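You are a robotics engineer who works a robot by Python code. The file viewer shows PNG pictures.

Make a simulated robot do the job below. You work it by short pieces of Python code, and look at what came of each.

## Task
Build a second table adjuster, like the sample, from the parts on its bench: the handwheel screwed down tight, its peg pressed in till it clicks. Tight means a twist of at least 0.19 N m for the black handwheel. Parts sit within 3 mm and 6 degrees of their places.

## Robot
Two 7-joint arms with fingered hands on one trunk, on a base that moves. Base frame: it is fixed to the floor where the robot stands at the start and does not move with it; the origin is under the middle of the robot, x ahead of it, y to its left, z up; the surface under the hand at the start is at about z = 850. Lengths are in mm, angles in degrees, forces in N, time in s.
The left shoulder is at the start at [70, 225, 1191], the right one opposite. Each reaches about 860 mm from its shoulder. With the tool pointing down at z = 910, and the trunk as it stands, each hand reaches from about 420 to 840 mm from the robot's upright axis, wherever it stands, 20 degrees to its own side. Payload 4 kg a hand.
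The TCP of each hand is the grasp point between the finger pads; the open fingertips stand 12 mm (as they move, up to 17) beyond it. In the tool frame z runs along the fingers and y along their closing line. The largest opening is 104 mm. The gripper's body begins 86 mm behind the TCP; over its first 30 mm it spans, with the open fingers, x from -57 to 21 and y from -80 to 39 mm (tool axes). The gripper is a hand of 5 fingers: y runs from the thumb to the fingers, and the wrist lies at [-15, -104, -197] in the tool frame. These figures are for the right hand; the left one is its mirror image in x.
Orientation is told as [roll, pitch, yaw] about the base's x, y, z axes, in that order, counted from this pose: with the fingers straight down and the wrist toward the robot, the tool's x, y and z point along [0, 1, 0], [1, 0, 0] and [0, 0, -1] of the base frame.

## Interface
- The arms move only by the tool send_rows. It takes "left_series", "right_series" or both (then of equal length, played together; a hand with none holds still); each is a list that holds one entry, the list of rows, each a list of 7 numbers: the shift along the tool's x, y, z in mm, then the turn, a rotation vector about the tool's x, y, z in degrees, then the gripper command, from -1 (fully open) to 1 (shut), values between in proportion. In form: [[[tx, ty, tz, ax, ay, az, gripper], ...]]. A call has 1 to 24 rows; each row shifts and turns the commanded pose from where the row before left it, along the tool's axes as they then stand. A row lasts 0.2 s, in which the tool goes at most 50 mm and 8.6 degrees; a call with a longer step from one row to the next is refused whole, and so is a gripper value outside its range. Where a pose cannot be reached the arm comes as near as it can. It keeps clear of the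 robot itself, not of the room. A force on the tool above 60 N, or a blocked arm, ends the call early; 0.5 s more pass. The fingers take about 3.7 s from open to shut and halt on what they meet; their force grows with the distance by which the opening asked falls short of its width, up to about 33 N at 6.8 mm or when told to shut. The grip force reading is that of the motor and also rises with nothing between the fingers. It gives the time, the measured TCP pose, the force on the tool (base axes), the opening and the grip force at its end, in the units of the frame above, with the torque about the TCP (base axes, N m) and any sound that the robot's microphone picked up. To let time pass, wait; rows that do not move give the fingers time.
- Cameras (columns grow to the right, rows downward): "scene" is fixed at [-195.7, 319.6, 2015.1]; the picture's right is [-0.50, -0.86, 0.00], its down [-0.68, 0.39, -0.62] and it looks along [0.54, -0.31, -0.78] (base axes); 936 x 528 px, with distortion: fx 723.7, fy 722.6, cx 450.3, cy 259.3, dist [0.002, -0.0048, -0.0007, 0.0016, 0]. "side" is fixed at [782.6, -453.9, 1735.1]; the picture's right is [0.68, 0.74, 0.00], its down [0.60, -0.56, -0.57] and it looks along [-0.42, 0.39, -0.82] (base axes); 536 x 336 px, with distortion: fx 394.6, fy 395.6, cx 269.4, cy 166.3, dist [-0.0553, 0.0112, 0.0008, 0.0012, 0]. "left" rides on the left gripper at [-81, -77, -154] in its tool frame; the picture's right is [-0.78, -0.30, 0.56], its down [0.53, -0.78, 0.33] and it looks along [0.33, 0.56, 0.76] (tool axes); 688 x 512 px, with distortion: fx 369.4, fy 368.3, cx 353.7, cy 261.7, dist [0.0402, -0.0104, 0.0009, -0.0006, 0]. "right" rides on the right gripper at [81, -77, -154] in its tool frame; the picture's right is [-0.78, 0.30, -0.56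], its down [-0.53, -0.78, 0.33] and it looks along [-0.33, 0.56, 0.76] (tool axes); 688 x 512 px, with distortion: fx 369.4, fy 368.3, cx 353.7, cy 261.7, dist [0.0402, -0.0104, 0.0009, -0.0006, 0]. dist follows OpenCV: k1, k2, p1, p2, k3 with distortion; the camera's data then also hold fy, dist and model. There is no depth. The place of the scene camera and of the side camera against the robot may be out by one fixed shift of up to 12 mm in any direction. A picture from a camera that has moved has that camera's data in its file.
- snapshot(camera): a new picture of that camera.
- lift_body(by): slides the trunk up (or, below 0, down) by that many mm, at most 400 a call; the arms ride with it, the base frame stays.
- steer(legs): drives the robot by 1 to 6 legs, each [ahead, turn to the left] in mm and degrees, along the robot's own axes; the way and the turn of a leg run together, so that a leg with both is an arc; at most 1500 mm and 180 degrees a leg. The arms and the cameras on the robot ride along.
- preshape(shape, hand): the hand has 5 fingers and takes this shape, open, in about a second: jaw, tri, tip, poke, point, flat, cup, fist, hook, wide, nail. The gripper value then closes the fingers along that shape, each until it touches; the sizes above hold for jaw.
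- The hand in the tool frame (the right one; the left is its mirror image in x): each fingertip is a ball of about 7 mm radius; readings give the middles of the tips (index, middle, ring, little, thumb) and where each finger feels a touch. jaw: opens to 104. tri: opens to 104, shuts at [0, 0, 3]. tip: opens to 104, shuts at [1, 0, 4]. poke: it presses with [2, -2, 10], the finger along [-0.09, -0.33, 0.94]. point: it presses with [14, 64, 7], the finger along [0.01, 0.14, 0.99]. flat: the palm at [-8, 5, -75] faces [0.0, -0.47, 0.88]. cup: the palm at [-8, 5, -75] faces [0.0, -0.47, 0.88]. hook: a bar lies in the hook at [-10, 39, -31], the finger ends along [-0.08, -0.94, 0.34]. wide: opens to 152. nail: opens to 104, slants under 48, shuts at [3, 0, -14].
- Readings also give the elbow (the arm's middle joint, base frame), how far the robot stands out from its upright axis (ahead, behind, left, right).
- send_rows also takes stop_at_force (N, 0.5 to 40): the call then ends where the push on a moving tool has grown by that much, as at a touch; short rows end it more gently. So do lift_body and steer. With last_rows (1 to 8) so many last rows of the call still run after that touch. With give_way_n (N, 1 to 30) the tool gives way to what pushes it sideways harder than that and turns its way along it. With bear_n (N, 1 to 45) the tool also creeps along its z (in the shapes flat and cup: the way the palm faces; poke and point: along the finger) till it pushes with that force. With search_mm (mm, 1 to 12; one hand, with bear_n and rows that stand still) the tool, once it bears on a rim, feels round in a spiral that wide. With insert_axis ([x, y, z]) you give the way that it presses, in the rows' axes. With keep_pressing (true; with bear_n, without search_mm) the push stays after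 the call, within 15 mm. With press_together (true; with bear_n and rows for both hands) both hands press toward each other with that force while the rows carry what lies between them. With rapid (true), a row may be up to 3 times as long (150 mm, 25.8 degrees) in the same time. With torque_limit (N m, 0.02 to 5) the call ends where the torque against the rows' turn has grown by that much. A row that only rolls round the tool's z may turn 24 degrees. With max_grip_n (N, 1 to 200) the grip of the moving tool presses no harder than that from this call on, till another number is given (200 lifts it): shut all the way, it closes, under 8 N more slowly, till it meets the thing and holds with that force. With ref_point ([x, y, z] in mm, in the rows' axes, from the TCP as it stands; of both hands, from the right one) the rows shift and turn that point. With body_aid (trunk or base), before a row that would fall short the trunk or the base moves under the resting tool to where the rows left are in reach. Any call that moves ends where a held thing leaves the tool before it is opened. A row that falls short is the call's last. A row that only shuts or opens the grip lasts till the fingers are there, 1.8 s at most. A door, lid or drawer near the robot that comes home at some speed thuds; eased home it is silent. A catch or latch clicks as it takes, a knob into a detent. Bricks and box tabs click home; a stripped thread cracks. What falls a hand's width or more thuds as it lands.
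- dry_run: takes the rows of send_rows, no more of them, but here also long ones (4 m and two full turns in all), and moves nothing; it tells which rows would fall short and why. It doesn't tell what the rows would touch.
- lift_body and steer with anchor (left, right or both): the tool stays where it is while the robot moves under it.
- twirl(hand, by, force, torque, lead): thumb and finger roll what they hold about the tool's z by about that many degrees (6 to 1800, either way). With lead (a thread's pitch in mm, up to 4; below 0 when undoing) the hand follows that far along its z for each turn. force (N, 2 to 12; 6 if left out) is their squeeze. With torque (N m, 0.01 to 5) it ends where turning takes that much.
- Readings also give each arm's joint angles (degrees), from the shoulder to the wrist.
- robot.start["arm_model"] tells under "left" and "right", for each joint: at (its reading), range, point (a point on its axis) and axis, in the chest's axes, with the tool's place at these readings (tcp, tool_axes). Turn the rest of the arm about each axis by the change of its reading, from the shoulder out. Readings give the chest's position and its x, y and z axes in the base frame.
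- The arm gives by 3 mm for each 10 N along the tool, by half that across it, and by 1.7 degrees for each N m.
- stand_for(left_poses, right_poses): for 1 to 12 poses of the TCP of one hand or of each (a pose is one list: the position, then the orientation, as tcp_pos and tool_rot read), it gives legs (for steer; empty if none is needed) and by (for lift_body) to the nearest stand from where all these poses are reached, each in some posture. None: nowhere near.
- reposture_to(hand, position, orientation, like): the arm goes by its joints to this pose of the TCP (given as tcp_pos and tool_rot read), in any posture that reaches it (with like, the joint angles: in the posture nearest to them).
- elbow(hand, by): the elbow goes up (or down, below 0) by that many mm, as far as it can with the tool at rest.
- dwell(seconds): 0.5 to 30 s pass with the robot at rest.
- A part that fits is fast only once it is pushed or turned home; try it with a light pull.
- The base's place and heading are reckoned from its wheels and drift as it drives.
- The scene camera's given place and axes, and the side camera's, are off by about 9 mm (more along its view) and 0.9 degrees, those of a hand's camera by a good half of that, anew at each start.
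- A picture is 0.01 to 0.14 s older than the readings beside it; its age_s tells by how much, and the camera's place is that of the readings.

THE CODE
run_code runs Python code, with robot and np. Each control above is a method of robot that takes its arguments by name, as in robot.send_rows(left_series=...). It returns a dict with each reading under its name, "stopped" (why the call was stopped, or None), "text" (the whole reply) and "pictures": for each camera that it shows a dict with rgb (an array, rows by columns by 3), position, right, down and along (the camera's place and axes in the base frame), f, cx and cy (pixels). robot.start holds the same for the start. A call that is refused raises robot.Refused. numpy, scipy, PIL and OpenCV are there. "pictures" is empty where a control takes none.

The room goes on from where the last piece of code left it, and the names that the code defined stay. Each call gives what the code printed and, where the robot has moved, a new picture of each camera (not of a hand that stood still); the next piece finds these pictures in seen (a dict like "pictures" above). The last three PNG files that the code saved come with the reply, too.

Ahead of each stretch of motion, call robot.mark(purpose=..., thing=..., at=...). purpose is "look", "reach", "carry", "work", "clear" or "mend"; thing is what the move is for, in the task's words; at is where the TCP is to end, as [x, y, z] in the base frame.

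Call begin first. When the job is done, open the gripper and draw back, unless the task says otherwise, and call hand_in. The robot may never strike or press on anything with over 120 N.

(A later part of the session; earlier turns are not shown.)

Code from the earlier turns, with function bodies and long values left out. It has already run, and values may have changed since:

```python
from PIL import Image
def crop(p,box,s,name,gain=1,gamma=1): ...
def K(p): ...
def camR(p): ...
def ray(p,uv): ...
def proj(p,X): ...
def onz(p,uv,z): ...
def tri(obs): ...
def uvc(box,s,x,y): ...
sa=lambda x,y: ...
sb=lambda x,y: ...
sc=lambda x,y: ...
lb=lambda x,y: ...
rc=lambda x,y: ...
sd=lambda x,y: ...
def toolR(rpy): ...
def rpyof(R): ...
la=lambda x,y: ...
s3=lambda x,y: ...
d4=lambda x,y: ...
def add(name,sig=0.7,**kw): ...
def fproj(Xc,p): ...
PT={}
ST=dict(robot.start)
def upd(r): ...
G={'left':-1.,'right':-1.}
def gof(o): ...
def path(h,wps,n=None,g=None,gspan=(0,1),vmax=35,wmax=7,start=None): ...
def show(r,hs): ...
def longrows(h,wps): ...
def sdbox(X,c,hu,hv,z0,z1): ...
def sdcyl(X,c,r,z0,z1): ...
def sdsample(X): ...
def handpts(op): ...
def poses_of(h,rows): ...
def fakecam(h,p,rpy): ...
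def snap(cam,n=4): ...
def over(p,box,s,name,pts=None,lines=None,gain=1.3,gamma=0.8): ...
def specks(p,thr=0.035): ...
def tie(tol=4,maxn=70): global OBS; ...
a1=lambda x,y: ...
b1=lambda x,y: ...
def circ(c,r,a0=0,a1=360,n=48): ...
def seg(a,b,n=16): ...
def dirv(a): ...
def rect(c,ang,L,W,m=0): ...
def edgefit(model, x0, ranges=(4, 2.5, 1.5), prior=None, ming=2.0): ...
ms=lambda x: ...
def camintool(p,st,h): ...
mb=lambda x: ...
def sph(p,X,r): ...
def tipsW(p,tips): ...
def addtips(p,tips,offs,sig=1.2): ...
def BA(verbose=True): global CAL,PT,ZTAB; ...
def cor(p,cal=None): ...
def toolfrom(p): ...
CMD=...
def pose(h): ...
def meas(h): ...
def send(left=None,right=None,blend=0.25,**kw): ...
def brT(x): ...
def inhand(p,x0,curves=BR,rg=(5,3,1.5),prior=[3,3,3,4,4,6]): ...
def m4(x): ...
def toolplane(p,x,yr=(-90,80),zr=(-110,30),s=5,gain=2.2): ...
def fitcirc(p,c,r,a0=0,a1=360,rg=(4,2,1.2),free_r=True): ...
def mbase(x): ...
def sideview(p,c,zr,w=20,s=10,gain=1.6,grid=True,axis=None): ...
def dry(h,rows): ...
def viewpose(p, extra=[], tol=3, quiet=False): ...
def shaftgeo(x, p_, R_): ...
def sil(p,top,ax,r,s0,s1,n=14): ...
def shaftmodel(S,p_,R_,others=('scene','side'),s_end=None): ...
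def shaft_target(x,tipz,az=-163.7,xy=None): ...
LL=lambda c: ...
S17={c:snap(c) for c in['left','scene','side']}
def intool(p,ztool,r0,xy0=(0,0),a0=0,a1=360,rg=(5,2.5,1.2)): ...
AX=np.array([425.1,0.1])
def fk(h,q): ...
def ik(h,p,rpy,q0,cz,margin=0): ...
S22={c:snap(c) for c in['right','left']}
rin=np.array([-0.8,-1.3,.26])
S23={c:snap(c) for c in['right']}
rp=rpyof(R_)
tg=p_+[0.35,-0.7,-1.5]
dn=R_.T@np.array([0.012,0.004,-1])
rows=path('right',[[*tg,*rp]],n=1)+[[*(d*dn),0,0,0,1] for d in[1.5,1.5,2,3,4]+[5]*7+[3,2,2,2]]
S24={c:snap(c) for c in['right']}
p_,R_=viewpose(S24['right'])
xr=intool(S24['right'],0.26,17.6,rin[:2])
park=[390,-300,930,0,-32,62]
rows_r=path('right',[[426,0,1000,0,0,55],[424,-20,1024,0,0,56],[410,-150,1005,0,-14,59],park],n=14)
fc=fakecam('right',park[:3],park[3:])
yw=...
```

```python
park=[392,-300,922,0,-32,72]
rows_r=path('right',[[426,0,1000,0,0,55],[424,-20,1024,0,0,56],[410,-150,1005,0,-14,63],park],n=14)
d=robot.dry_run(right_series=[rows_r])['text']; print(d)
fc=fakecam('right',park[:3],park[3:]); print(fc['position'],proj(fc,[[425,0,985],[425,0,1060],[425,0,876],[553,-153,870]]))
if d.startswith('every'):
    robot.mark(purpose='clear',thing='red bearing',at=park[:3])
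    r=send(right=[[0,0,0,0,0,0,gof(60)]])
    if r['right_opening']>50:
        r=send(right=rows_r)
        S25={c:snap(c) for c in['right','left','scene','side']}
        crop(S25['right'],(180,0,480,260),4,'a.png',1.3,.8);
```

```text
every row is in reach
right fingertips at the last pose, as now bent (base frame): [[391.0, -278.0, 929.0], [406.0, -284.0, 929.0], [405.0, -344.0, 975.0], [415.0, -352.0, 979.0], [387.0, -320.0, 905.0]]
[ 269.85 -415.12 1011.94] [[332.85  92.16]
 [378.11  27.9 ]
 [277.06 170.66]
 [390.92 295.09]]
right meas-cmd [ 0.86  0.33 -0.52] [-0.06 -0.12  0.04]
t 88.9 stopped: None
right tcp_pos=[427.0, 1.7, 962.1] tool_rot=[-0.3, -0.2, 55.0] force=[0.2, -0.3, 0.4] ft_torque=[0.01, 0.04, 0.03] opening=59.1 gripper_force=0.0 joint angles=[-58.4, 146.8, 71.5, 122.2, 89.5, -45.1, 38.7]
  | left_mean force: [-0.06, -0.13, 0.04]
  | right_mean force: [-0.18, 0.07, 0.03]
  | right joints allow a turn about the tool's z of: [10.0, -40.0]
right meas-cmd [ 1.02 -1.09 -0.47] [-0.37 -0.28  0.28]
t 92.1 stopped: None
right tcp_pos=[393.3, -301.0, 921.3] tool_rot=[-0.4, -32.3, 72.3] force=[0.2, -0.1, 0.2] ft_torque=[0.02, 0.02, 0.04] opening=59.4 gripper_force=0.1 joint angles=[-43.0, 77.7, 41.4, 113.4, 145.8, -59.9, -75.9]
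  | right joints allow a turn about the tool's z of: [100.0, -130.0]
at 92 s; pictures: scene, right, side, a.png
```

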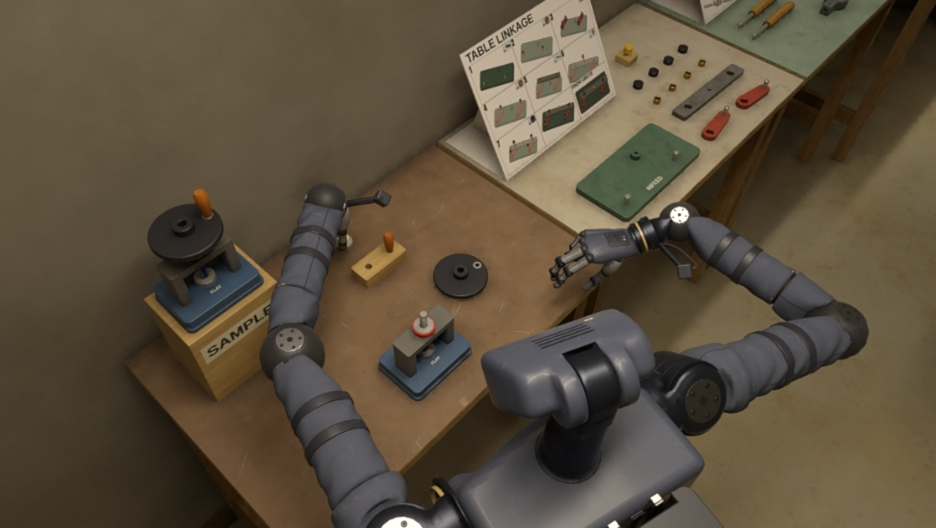

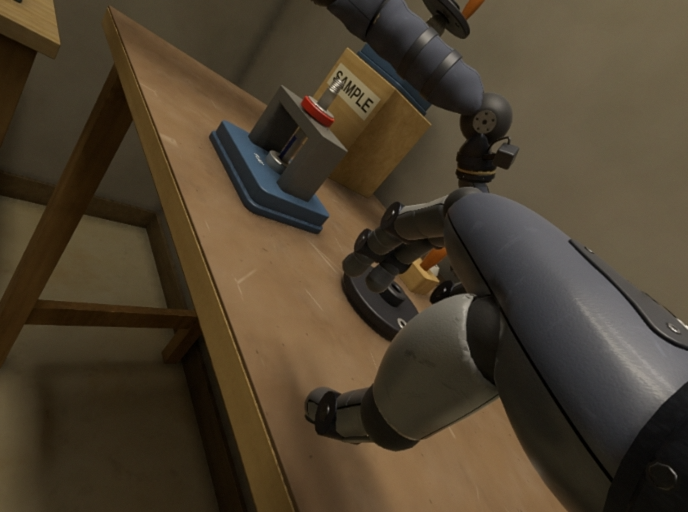

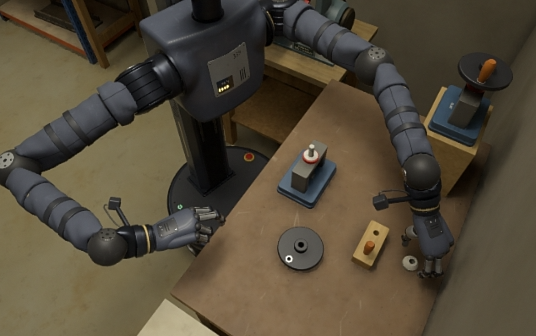

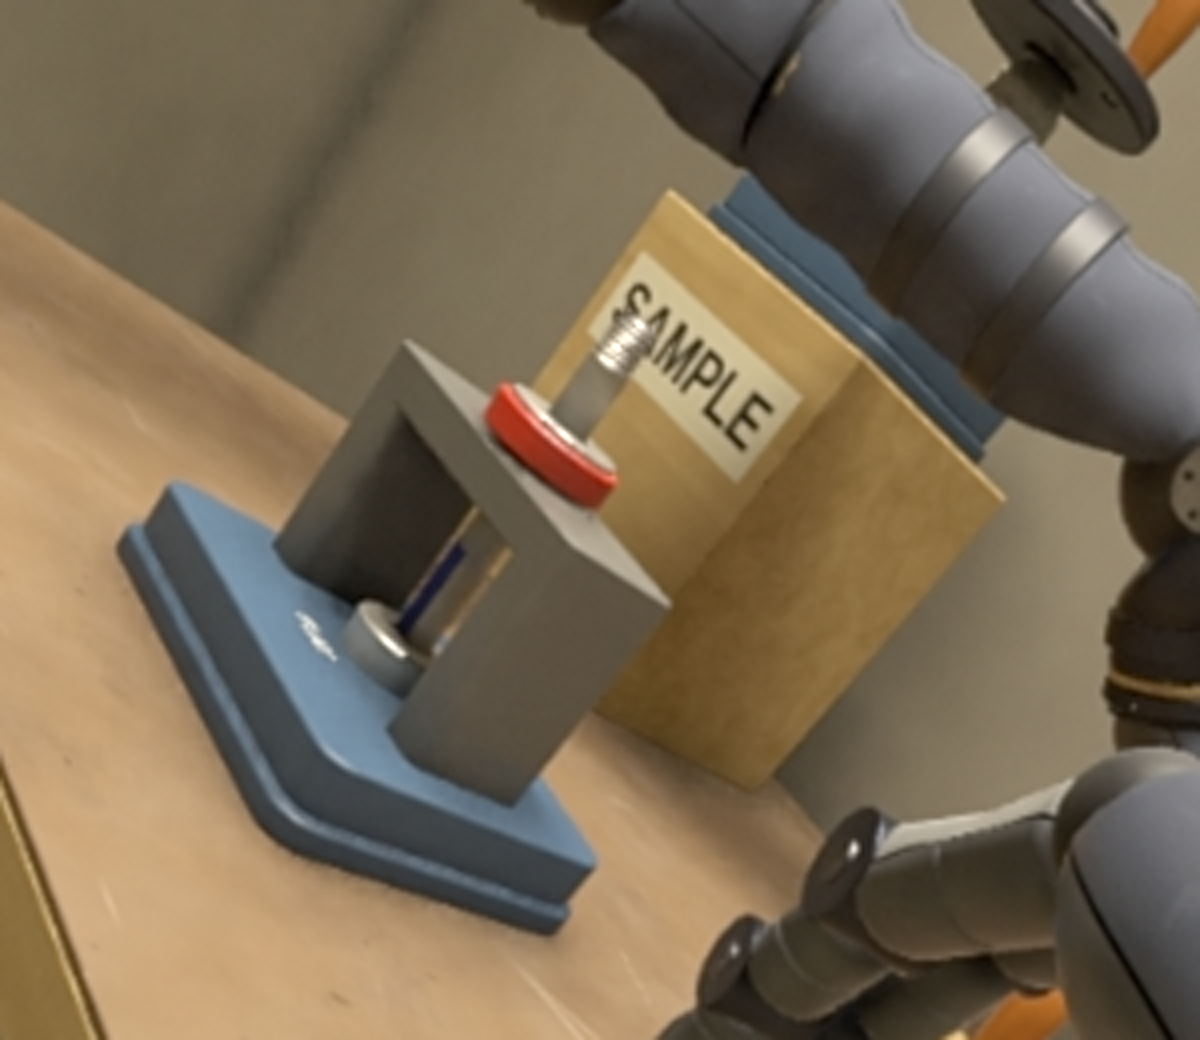

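```python
p_,R_=viewpose(S25['left']); CMD['left']=(p_,rpyof(R_))
gd=np.r_[PT['cone'][:2],867]-0.3*dirv(70)+0.5*dirv(-20)
robot.mark(purpose='reach',thing='dial',at=[gd[0],gd[1],861])
rows=path('left',[[*gd,0,0,-20]],n=4)+[[0,0,d,0,0,0,G['left']] for d in(2.5,1.5,1.5,1.5,1.5,1.5)]
r=send(left=rows,stop_at_force=2.5); print(r['left_fingertips'])
p=snap('left'); p_,R_=viewpose(p); rel=R_.T@(PT['cone']-p_); print(rel)
if np.hypot(*rel[:2])<2.5 and p_[2]<864:
    r=send(left=[[0,0,0,0,0,0,1]],max_grip_n=6,bear_n=3); print(r['left_fingertips'])
    S26={'left':snap('left')}; p_,R_=viewpose(S26['left']); CMD['left']=(p_,rpyof(R_))
    robot.mark(purpose='carry',thing='dial',at=[425,0,974])
    r=send(left=[[0,0,-d,0,0,0,1] for d in(3,6,6)]); print(r['left_fingertips'])
    S27={c:snap(c) for c in['left']}
    Image.fromarray(np.hstack([crop(s['left'],(270,240,430,420),5,'a.png',1.5,.8) for s in(S26,S27)])).save('a.png')
```

```text
view 14 [-0.18  0.17  0.09 -0.    0.01 -0.02] tool [753.85  11.68 890.27] [  0.02  -0.05 -20.1 ]
left meas-cmd [ 0.37 -0.39  5.3 ] [ 0.  -0.2 -0.1]
t 95.0 stopped: stopped in row 10 (left hand): the force on the tool changed by as much as was asked; the commanded pose now lies on the row's line, as far along as the tool got
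left tcp_pos=[755.4, 10.5, 862.3] tool_rot=[0.0, -0.2, -20.1] force=[-0.6, 0.4, 0.9] ft_torque=[0.0, -0.07, -0.01] opening=59.9 gripper_force=0.1 joint angles=[89.2, 4.0, -93.7, 40.4, 80.0, -51.6, 20.9]
  | left_touch: [[-12.4, 39.5, 12.0], -, -, -, -]
  | left joints allow a turn about the tool's z of: [20.0, -50.0]
  | stopped in row 10 (left hand): the force on the tool changed by as much as was asked; the commanded pose now lies on the row's line, as far along as the tool got
[[-9.1, 37.0, 4.3], [9.1, 36.1, 3.8], [24.7, -7.5, -55.8], [36.4, -9.0, -62.1], [-0.1, -38.8, 2.9]]
view 11 [-0.09  0.16 -0.15 -0.01  0.02 -0.  ] tool [755.4   10.7  860.34] [  0.05  -0.19 -20.05]
[ 0.36 -0.88 -9.41]
left meas-cmd [-0.8  1.5 -0.5] [-0.1  0.2  0. ]
t 97.3 stopped: None
left tcp_pos=[754.6, 12.0, 861.8] tool_rot=[-0.1, 0.0, -20.1] force=[-0.8, 1.4, 2.9] ft_torque=[0.0, 0.05, 0.01] opening=26.4 gripper_force=6.0 joint angles=[89.2, 4.2, -93.6, 40.6, 80.0, -51.8, 20.8]
  | left_touch: [[-6.5, 13.7, 4.3], [7.1, 12.9, 5.4], -, -, [-0.5, -21.8, 5.4]]
  | left joints allow a turn about the tool's z of: [20.0, -50.0]
[[-10.1, 19.3, 4.0], [9.0, 18.7, 4.8], [25.1, -7.3, -60.4], [36.3, -6.9, -65.6], [0.5, -25.9, 3.1]]
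view 10 [-0.28  0.68  0.39 -0.02 -0.   -0.03] tool [754.49  11.79 861.02] [  0.06  -0.   -20.04]
left meas-cmd [ 0.62 -1.88 -0.42] [-0.16 -0.1  -0.06]
t 98.3 stopped: None
left tcp_pos=[755.1, 9.9, 875.6] tool_rot=[-0.1, -0.1, -20.1] force=[-0.4, 0.2, 0.4] ft_torque=[-0.02, 0.03, 0.0] opening=26.6 gripper_force=6.4 joint angles=[90.4, 4.3, -92.9, 41.0, 80.1, -53.1, 20.8]
  | left_touch: [[-5.6, 14.5, 3.8], [6.1, 13.4, 4.0], -, -, [-0.2, -20.0, 3.2]]
  | left joints allow a turn about the tool's z of: [20.0, -50.0]
[[-10.1, 19.3, 4.0], [7.4, 18.0, 4.4], [24.2, -4.3, -66.7], [37.1, -5.3, -70.0], [0.5, -25.9, 3.1]]
at 98 s; pictures: scene, left, side, a.png
```

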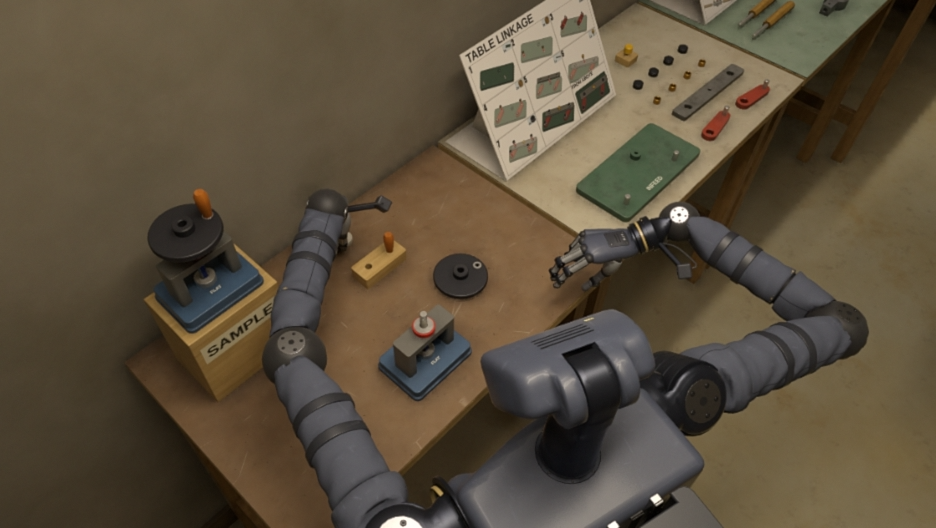

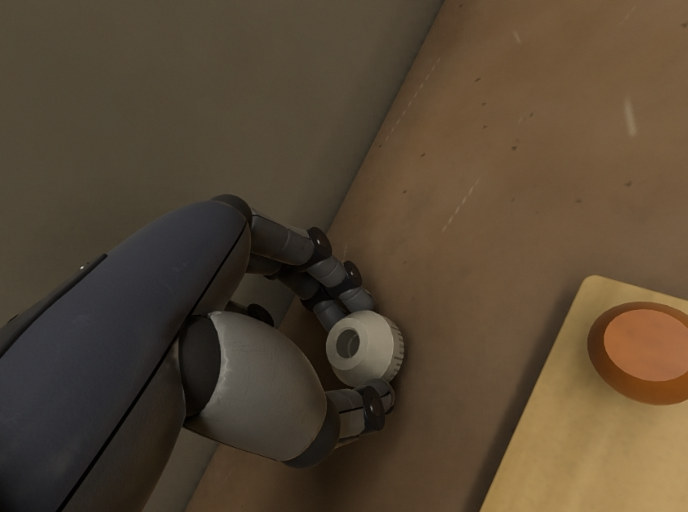

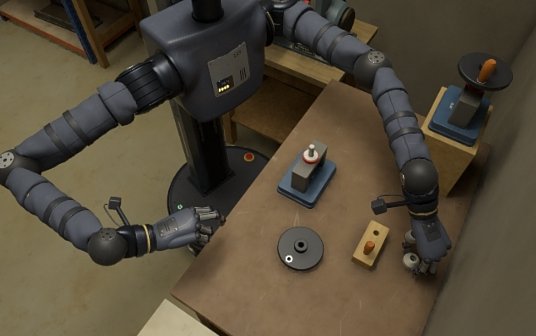

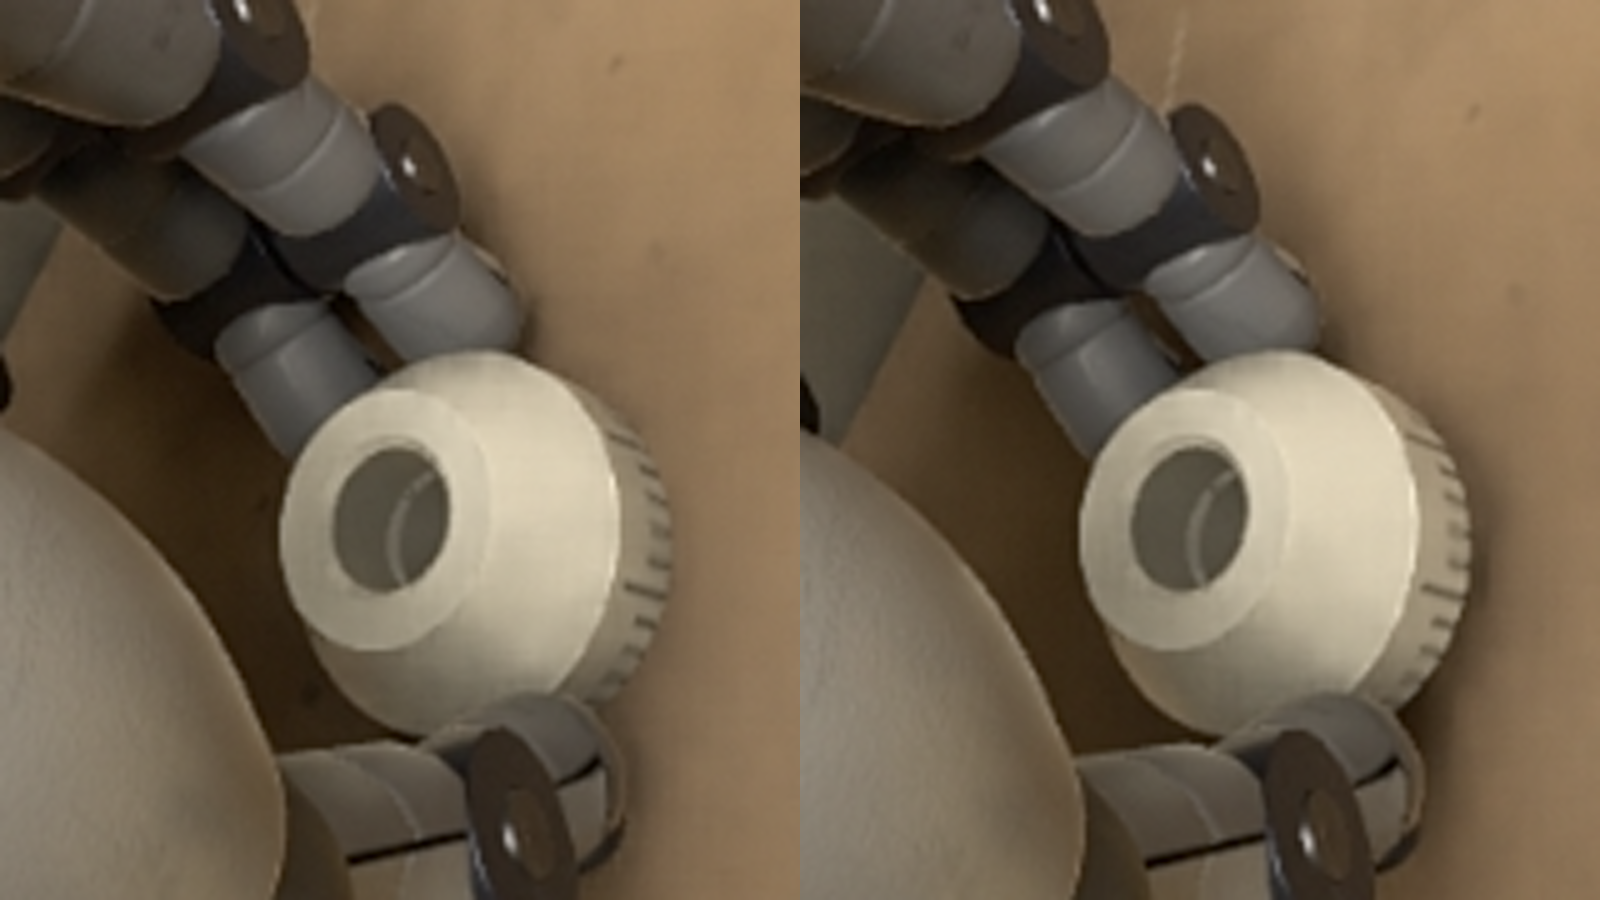

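```python
xd=intool(S27['left'],-8.7,6.6,(0,-2))
for c in('scene','side'): fitcirc(S25[c],PT['sh2'],5.9,rg=(1.5,1)); fitcirc(S17[c],PT['sh2'],5.9,rg=(1.5,1))
p_,R_=viewpose(S27['left']); CMD['left']=(p_,rpyof(R_))
yw=-22; tg=np.r_[425.0,-0.1,1016]-toolR([0,0,yw])@np.r_[xd[:2],0]
rows=path('left',[[745,11,915,0,0,-20],[640,8,1005,0,0,-21],[490,2,1028,0,0,yw],[*tg,0,0,yw]],n=17)
d=robot.dry_run(left_series=[rows])['text']; print(d)
if d.startswith('every'):
    r=send(left=rows)
    S28={c:snap(c) for c in['left','right']}; p_,R_=viewpose(S28['left']); xd=intool(S28['left'],-8.7,6.6,xd[:2]); print('dial',R_@np.r_[xd[:2],12.5]+p_)
    xbb=edgefit(lambda x:[(S28['left'],c) for c in [rect([x[0],x[1],948.4],106.3,115.6,41.6,6)[i] for i in(1,2)]],[*AX],ranges=(2,1.2),ming=1)
    Image.fromarray(np.hstack([over(S28['left'],(280,260,440,420),6,'a.png',None,[circ(PT['sh2'],5.9)]),sideview(S28['right'],PT['sh2'],(930,1050),40,8)])).save('a.png')
```

```text
fit [-0.93 -2.17  6.56] mad 0.09 n 47
fit [425.85  -0.42   5.9 ] mad 0.05 n 51
fit [424.85  -0.11   5.83] mad 0.01 n 51
fit [425.46  -0.43   5.98] mad 0.03 n 51
fit [424.41  -0.18   6.05] mad 0.01 n 51
view 12 [ 0.2  -0.87  0.7  -0.03  0.   -0.05] tool [754.96  11.34 874.7 ] [ -0.05  -0.02 -20.11]
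every row is in reach
left fingertips at the last pose, as now bent (base frame): [[442.0, -16.0, 1013.0], [447.0, 0.0, 1013.0], [433.0, 24.0, 1083.0], [436.0, 35.0, 1087.0], [403.0, 9.0, 1014.0]]
left meas-cmd [1.04 1.05 0.1 ] [0.1 0.2 0.1]
t 102.3 stopped: None
left tcp_pos=[428.4, 1.0, 1016.1] tool_rot=[0.1, 0.2, -21.9] force=[-0.7, 0.1, 0.0] ft_torque=[0.0, 0.04, 0.0] opening=26.6 gripper_force=6.1 joint angles=[115.1, 28.0, -88.3, 122.1, 80.4, -79.3, 76.0]
  | left_touch: [[-6.1, 14.5, 3.6], [6.5, 12.9, 3.8], -, -, [-0.2, -19.6, 3.0]]
  | left joints allow a turn about the tool's z of: [220.0, -140.0]
view 31 [ 1.34 -0.19 -0.83  0.06 -0.01 -0.01] tool [ 427.42   -0.54 1015.87] [  0.11   0.26 -21.89]
fit [-0.9  -2.12  6.54] mad 0.1 n 48
dial [ 425.06   -0.54 1003.38]
fit [425.24   0.48] mad 0.13 n 32
at 102 s; pictures: scene, left, side, a.png
```

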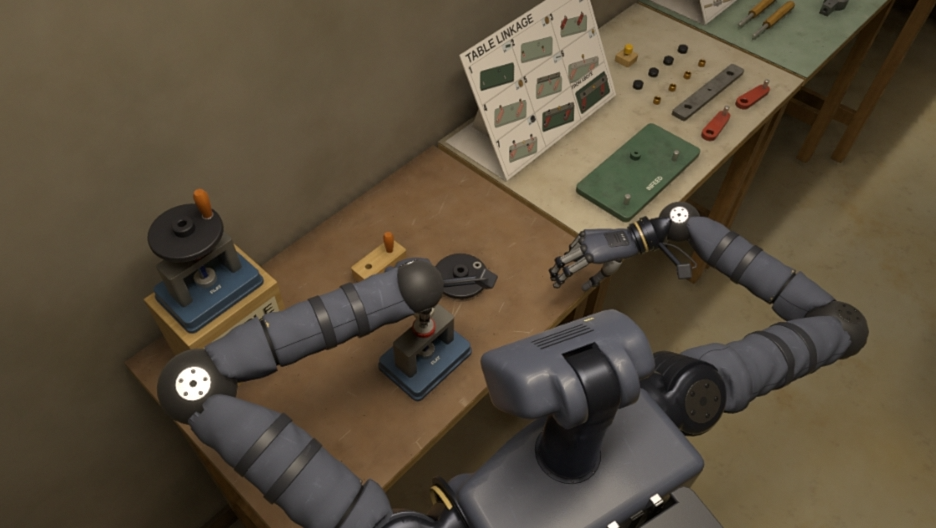

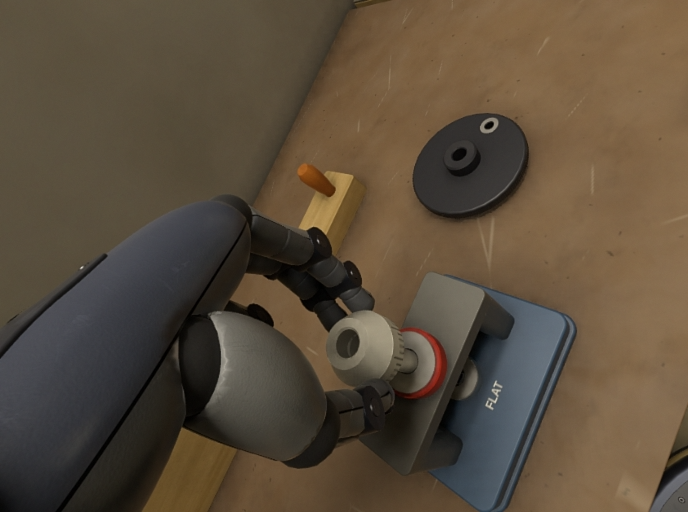

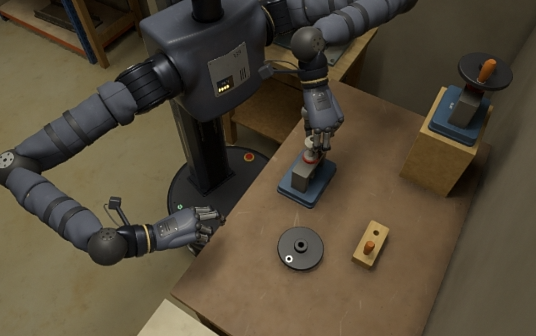

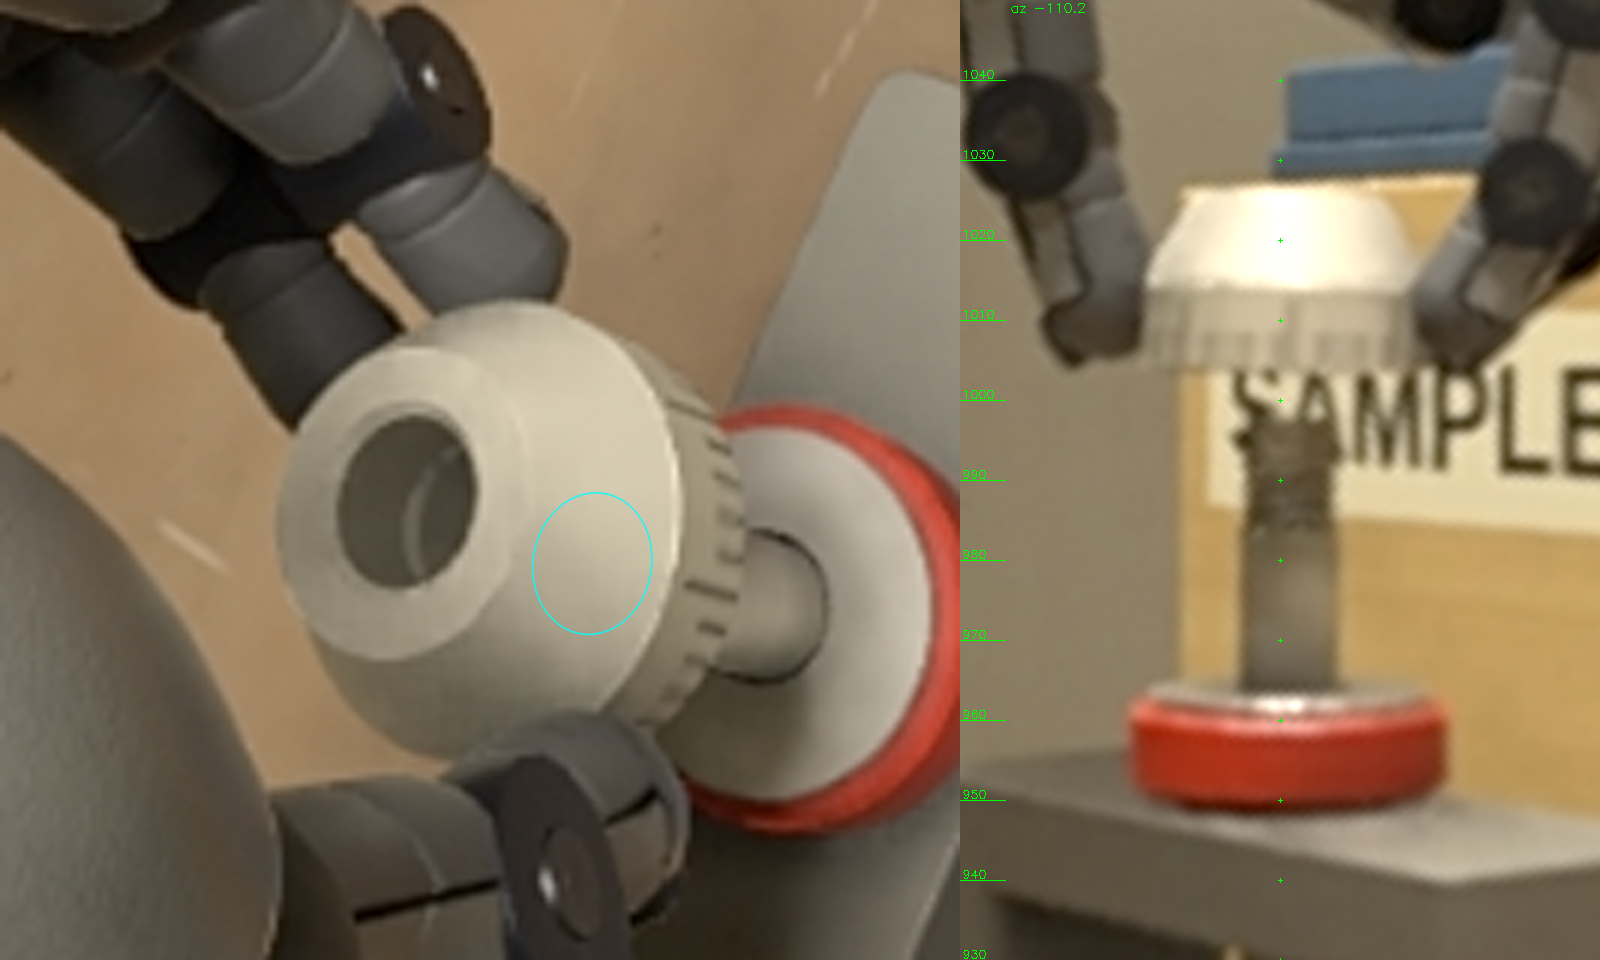

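```python
CMD['left']=(p_,rpyof(R_))
rp=rpyof(R_); tg=p_+[0.6,0.4,-3]; dn=R_.T@np.array([0.,0.,-1])
rows=path('left',[[*tg,*rp]],n=1)+[[*(d*dn),0,0,0,1] for d in[2,1.5,2,3,4]+[5]*4+[4,3,2,2,2]]
r=send(left=rows,stop_at_force=3.5)
S29={c:snap(c) for c in['left','right']}; p_,R_=viewpose(S29['left']); xd=intool(S29['left'],-8.7,6.6,xd[:2]); print('dial',R_@np.r_[xd[:2],12.5]+p_)
Image.fromarray(np.hstack([over(S29['left'],(260,260,420,420),6,'a.png',None,[circ(PT['sh2'],5.9)]),sideview(S29['right'],PT['sh2'],(930,1050),40,8)])).save('a.png')
```

```text
left meas-cmd [-0.82 -0.36 10.43] [-0.01 -0.06 -0.01]
t 105.5 stopped: stopped in row 14 (left hand): the force on the tool changed by as much as was asked; the commanded pose now lies on the row's line, as far along as the tool got
left tcp_pos=[427.2, -0.5, 977.8] tool_rot=[0.1, 0.2, -21.9] force=[0.1, 1.1, 0.8] ft_torque=[0.01, 0.01, 0.01] opening=25.9 gripper_force=5.9 joint angles=[110.9, 28.0, -91.4, 124.9, 73.9, -77.7, 79.3]
  | left_touch: [[-7.4, 13.8, 4.3], [7.0, 12.6, 4.4], -, -, [0.9, -20.2, 3.1]]
  | left joints allow a turn about the tool's z of: [220.0, -130.0]
  | stopped in row 14 (left hand): the force on the tool changed by as much as was asked; the commanded pose now lies on the row's line, as far along as the tool got
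view 15 [ 0.16  1.12  0.17 -0.12 -0.02  0.07] tool [427.58  -0.44 976.07] [  0.15   0.27 -21.92]
fit [ 0.44 -1.73  7.61] mad 0.15 n 40
dial [426.1    0.67 963.58]
at 105 s; pictures: scene, left, side, a.png
```

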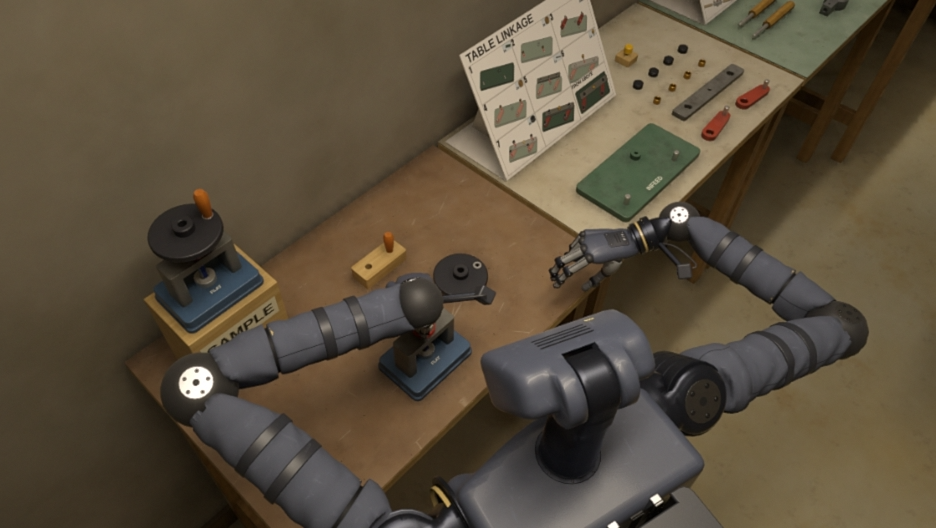

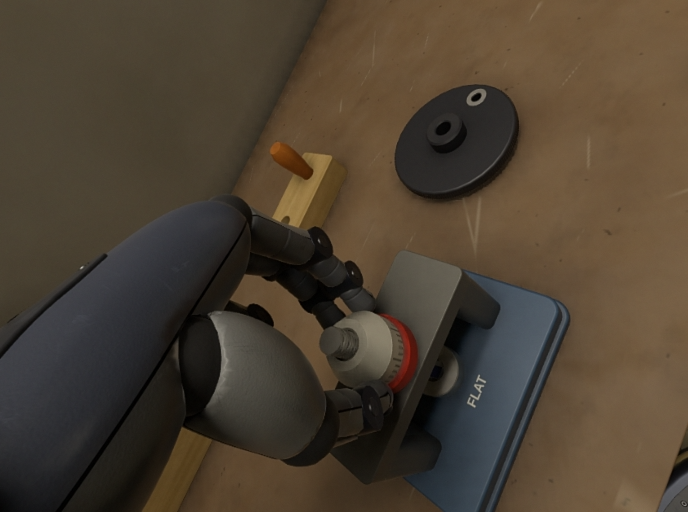

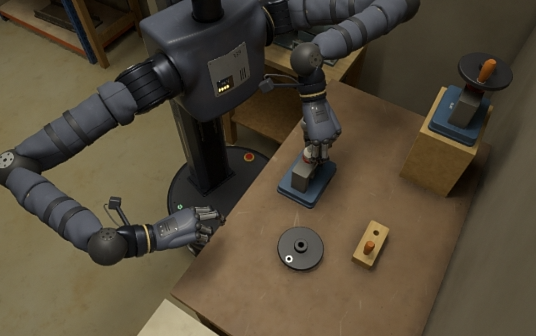

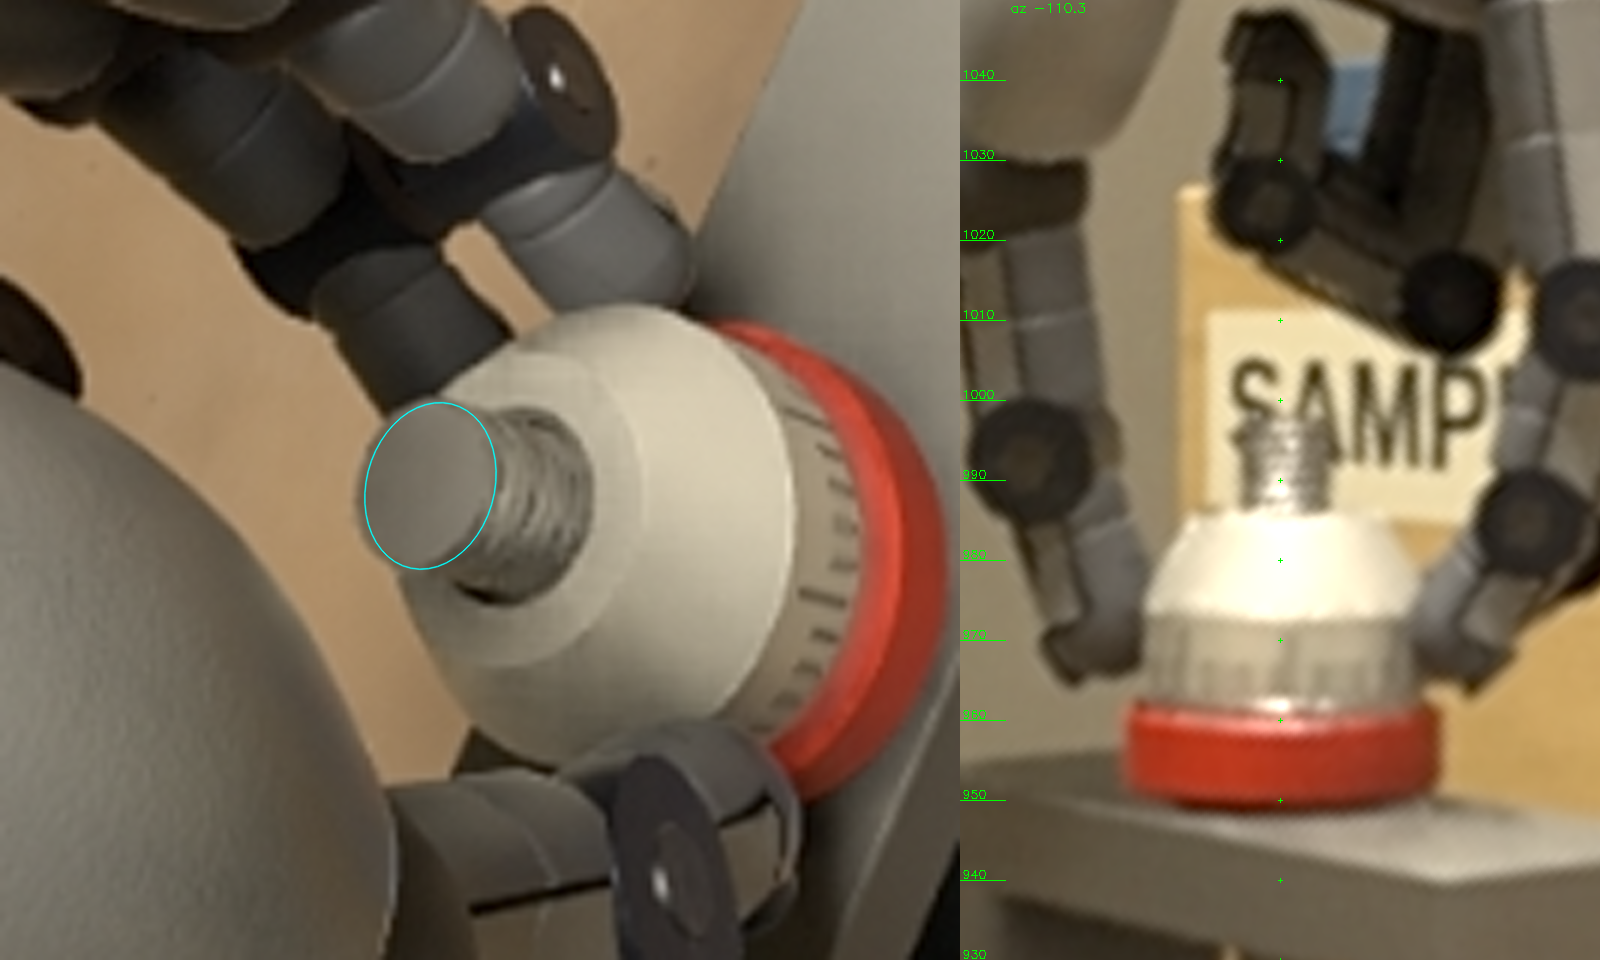

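```python
CMD['left']=(p_,rpyof(R_))
G['left']=gof(56)
rows_l=path('left',[[428,-1,1005,0,0,-22],[440,-15,1022,0,0,-22],[520,-115,985,0,0,-20],[553.5,-153.1,900,0,0,-20]],n=12)
dry('left',rows_l)
for p,R,o in poses_of('left',rows_l): print(p)
q=np.array(ST['left_joint angles'])
for w in([553,-153,877,0,0,-20],[520,-110,1000,0,0,0],[425,0,1035,0,0,45],[425,0,1025,0,0,60],[425,0,1025,0,0,20],[425,0,1025,0,0,-20],[425,0,1025,0,0,-50],[425,0,1015,0,0,-80],[425,0,1015,0,0,-110]):
    q,e=ik('left',w[:3],w[3:],q,1080,3); print(w,q.round(),round(e,1),(fk('left',q)[2][3]+[0,0,1080]).round())
dry('left',longrows('left',[[440,-15,1022,0,0,-22],[553,-153,877,0,0,-20],[520,-110,1000,0,0,0],[470,-50,1035,0,0,25],[425,0,1035,0,0,45],[425,0,1025,0,0,45],[425,0,1025,0,0,20],[425,0,1025,0,0,-20],[425,0,1025,0,0,-50],[425,0,1015,0,0,-80],[425,0,1015,0,0,-110]]))
```

```text
every row is in reach
[427.68  -0.57 991.22]
[ 428.68   -1.79 1008.61]
[ 441.47  -16.76 1021.98]
[ 457.29  -36.26 1019.51]
[ 476.38  -60.41 1012.96]
[ 496.12  -85.51 1002.99]
[ 513.47 -107.17  990.93]
[ 526.34 -122.43  977.09]
[ 536.65 -134.45  957.29]
[ 544.57 -143.48  935.25]
[ 550.11 -149.56  915.13]
[ 553.5 -153.1  900. ]
[553, -153, 877, 0, 0, -20] [  98.   -1. -100.   82.   64.  -66.   72.] 0.0 [ 397.  198. 1120.]
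[520, -110, 1000, 0, 0, 0] [111.   1. -93.  89.  74. -87.  88.] 0.0 [ 378.  213. 1199.]
[425, 0, 1035, 0, 0, 45] [ 125.    7.  -95.  105.   98. -109.  136.] 0.0 [ 343.  246. 1266.]
[425, 0, 1025, 0, 0, 60] [ 125.    3.  -98.   99.  105. -112.  148.] 0.0 [ 344.  224. 1265.]
[425, 0, 1025, 0, 0, 20] [124.  14. -94. 115.  89. -98. 117.] 0.0 [ 339.  286. 1262.]
[425, 0, 1025, 0, 0, -20] [119.  28. -90. 122.  82. -79.  78.] 0.0 [ 335.  360. 1225.]
[425, 0, 1025, 0, 0, -50] [110.  34. -85. 119.  90. -67.  40.] 0.0 [ 335.  396. 1181.]
[425, 0, 1015, 0, 0, -80] [100.  35. -77. 111. 105. -67.  -1.] 0.0 [ 348.  396. 1132.]
[425, 0, 1015, 0, 0, -110] [ 93.  28. -71.  99. 118. -80. -35.] 0.0 [ 369.  364. 1104.]
every row is in reach
at 105 s; pictures: scene, side
```

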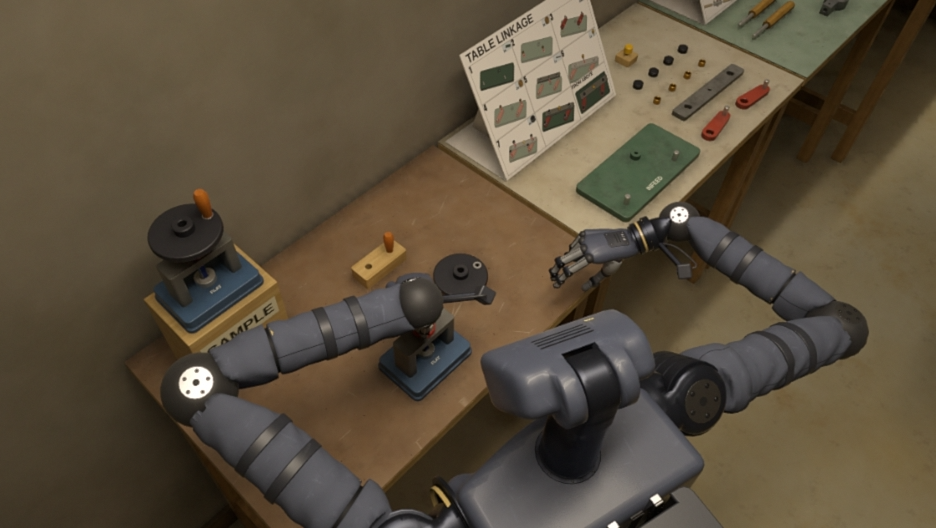

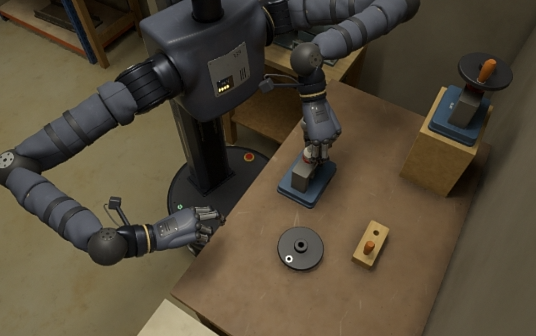

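```python
robot.mark(purpose='clear',thing='dial',at=[440,-15,1022])
r=send(left=[[0,0,0,0,0,0,gof(56)]],blend=0)
if r['left_opening']>46:
    robot.mark(purpose='reach',thing='handwheel',at=[553.5,-153.1,877])
    r=send(left=rows_l); print(r['left_fingertips'])
    S30={c:snap(c) for c in['left','right','scene','side']}; p_,R_=viewpose(S30['left'])
    Ch,rh,_=fitcirc(S30['left'],PT['hub'],6.6,rg=(3,1.5,1))
    for c in('scene','side'): fitcirc(S30[c],PT['sh2'],5.9,rg=(1.5,1))
    L=[circ(PT['hub'],6.6),circ(PT['hub']-[0,0,1],16),circ(PT['hub']-[0,0,14],16),circ(PT['hub']-[0,0,16],56)]
    Image.fromarray(np.hstack([over(S30['left'],(270,230,510,470),4,'a.png',None,L,1.8),sideview(S30['right'],PT['sh2'],(930,1050),40,8)])).save('a.png')
```

```text
left meas-cmd [-0.08  0.84  1.43] [-0.05 -0.07  0.02]
t 107.0 stopped: None
left tcp_pos=[427.5, 0.4, 977.5] tool_rot=[0.1, 0.2, -21.9] force=[-0.2, -0.5, -0.1] ft_torque=[-0.01, -0.03, -0.01] opening=55.9 gripper_force=0.0 joint angles=[111.0, 28.1, -91.4, 125.1, 73.9, -77.8, 79.4]
  | left_mean force: [-0.07, -0.16, 0.36]
  | right_mean force: [0.05, 0.0, 0.08]
  | left joints allow a turn about the tool's z of: [220.0, -130.0]
left meas-cmd [ 2.4 -0.6  1.4] [-0.1 -0.4 -0.1]
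t 109.9 stopped: None
left tcp_pos=[555.9, -153.7, 901.4] tool_rot=[-0.1, -0.4, -20.1] force=[0.6, 0.0, 0.0] ft_torque=[-0.02, -0.01, -0.03] opening=55.9 gripper_force=0.0 joint angles=[100.1, -1.0, -98.9, 81.9, 66.0, -66.8, 71.0]
  | left joints allow a turn about the tool's z of: [100.0, -50.0]
[[-8.5, 34.6, 4.4], [7.6, 34.9, 4.6], [26.0, -6.9, -55.8], [37.7, -8.2, -62.2], [-0.3, -36.3, 3.3]]
view 19 [-0.19 -0.19  0.85 -0.1  -0.05  0.  ] tool [ 555.32 -152.94  900.69] [  0.03  -0.38 -20.13]
fit [ 553.31 -153.6     6.79] mad 0.08 n 47
fit [425.19   0.11   5.97] mad 0.1 n 43
fit [425.73  -1.58   5.79] mad 0.13 n 37
at 110 s; pictures: scene, left, side, a.png
```

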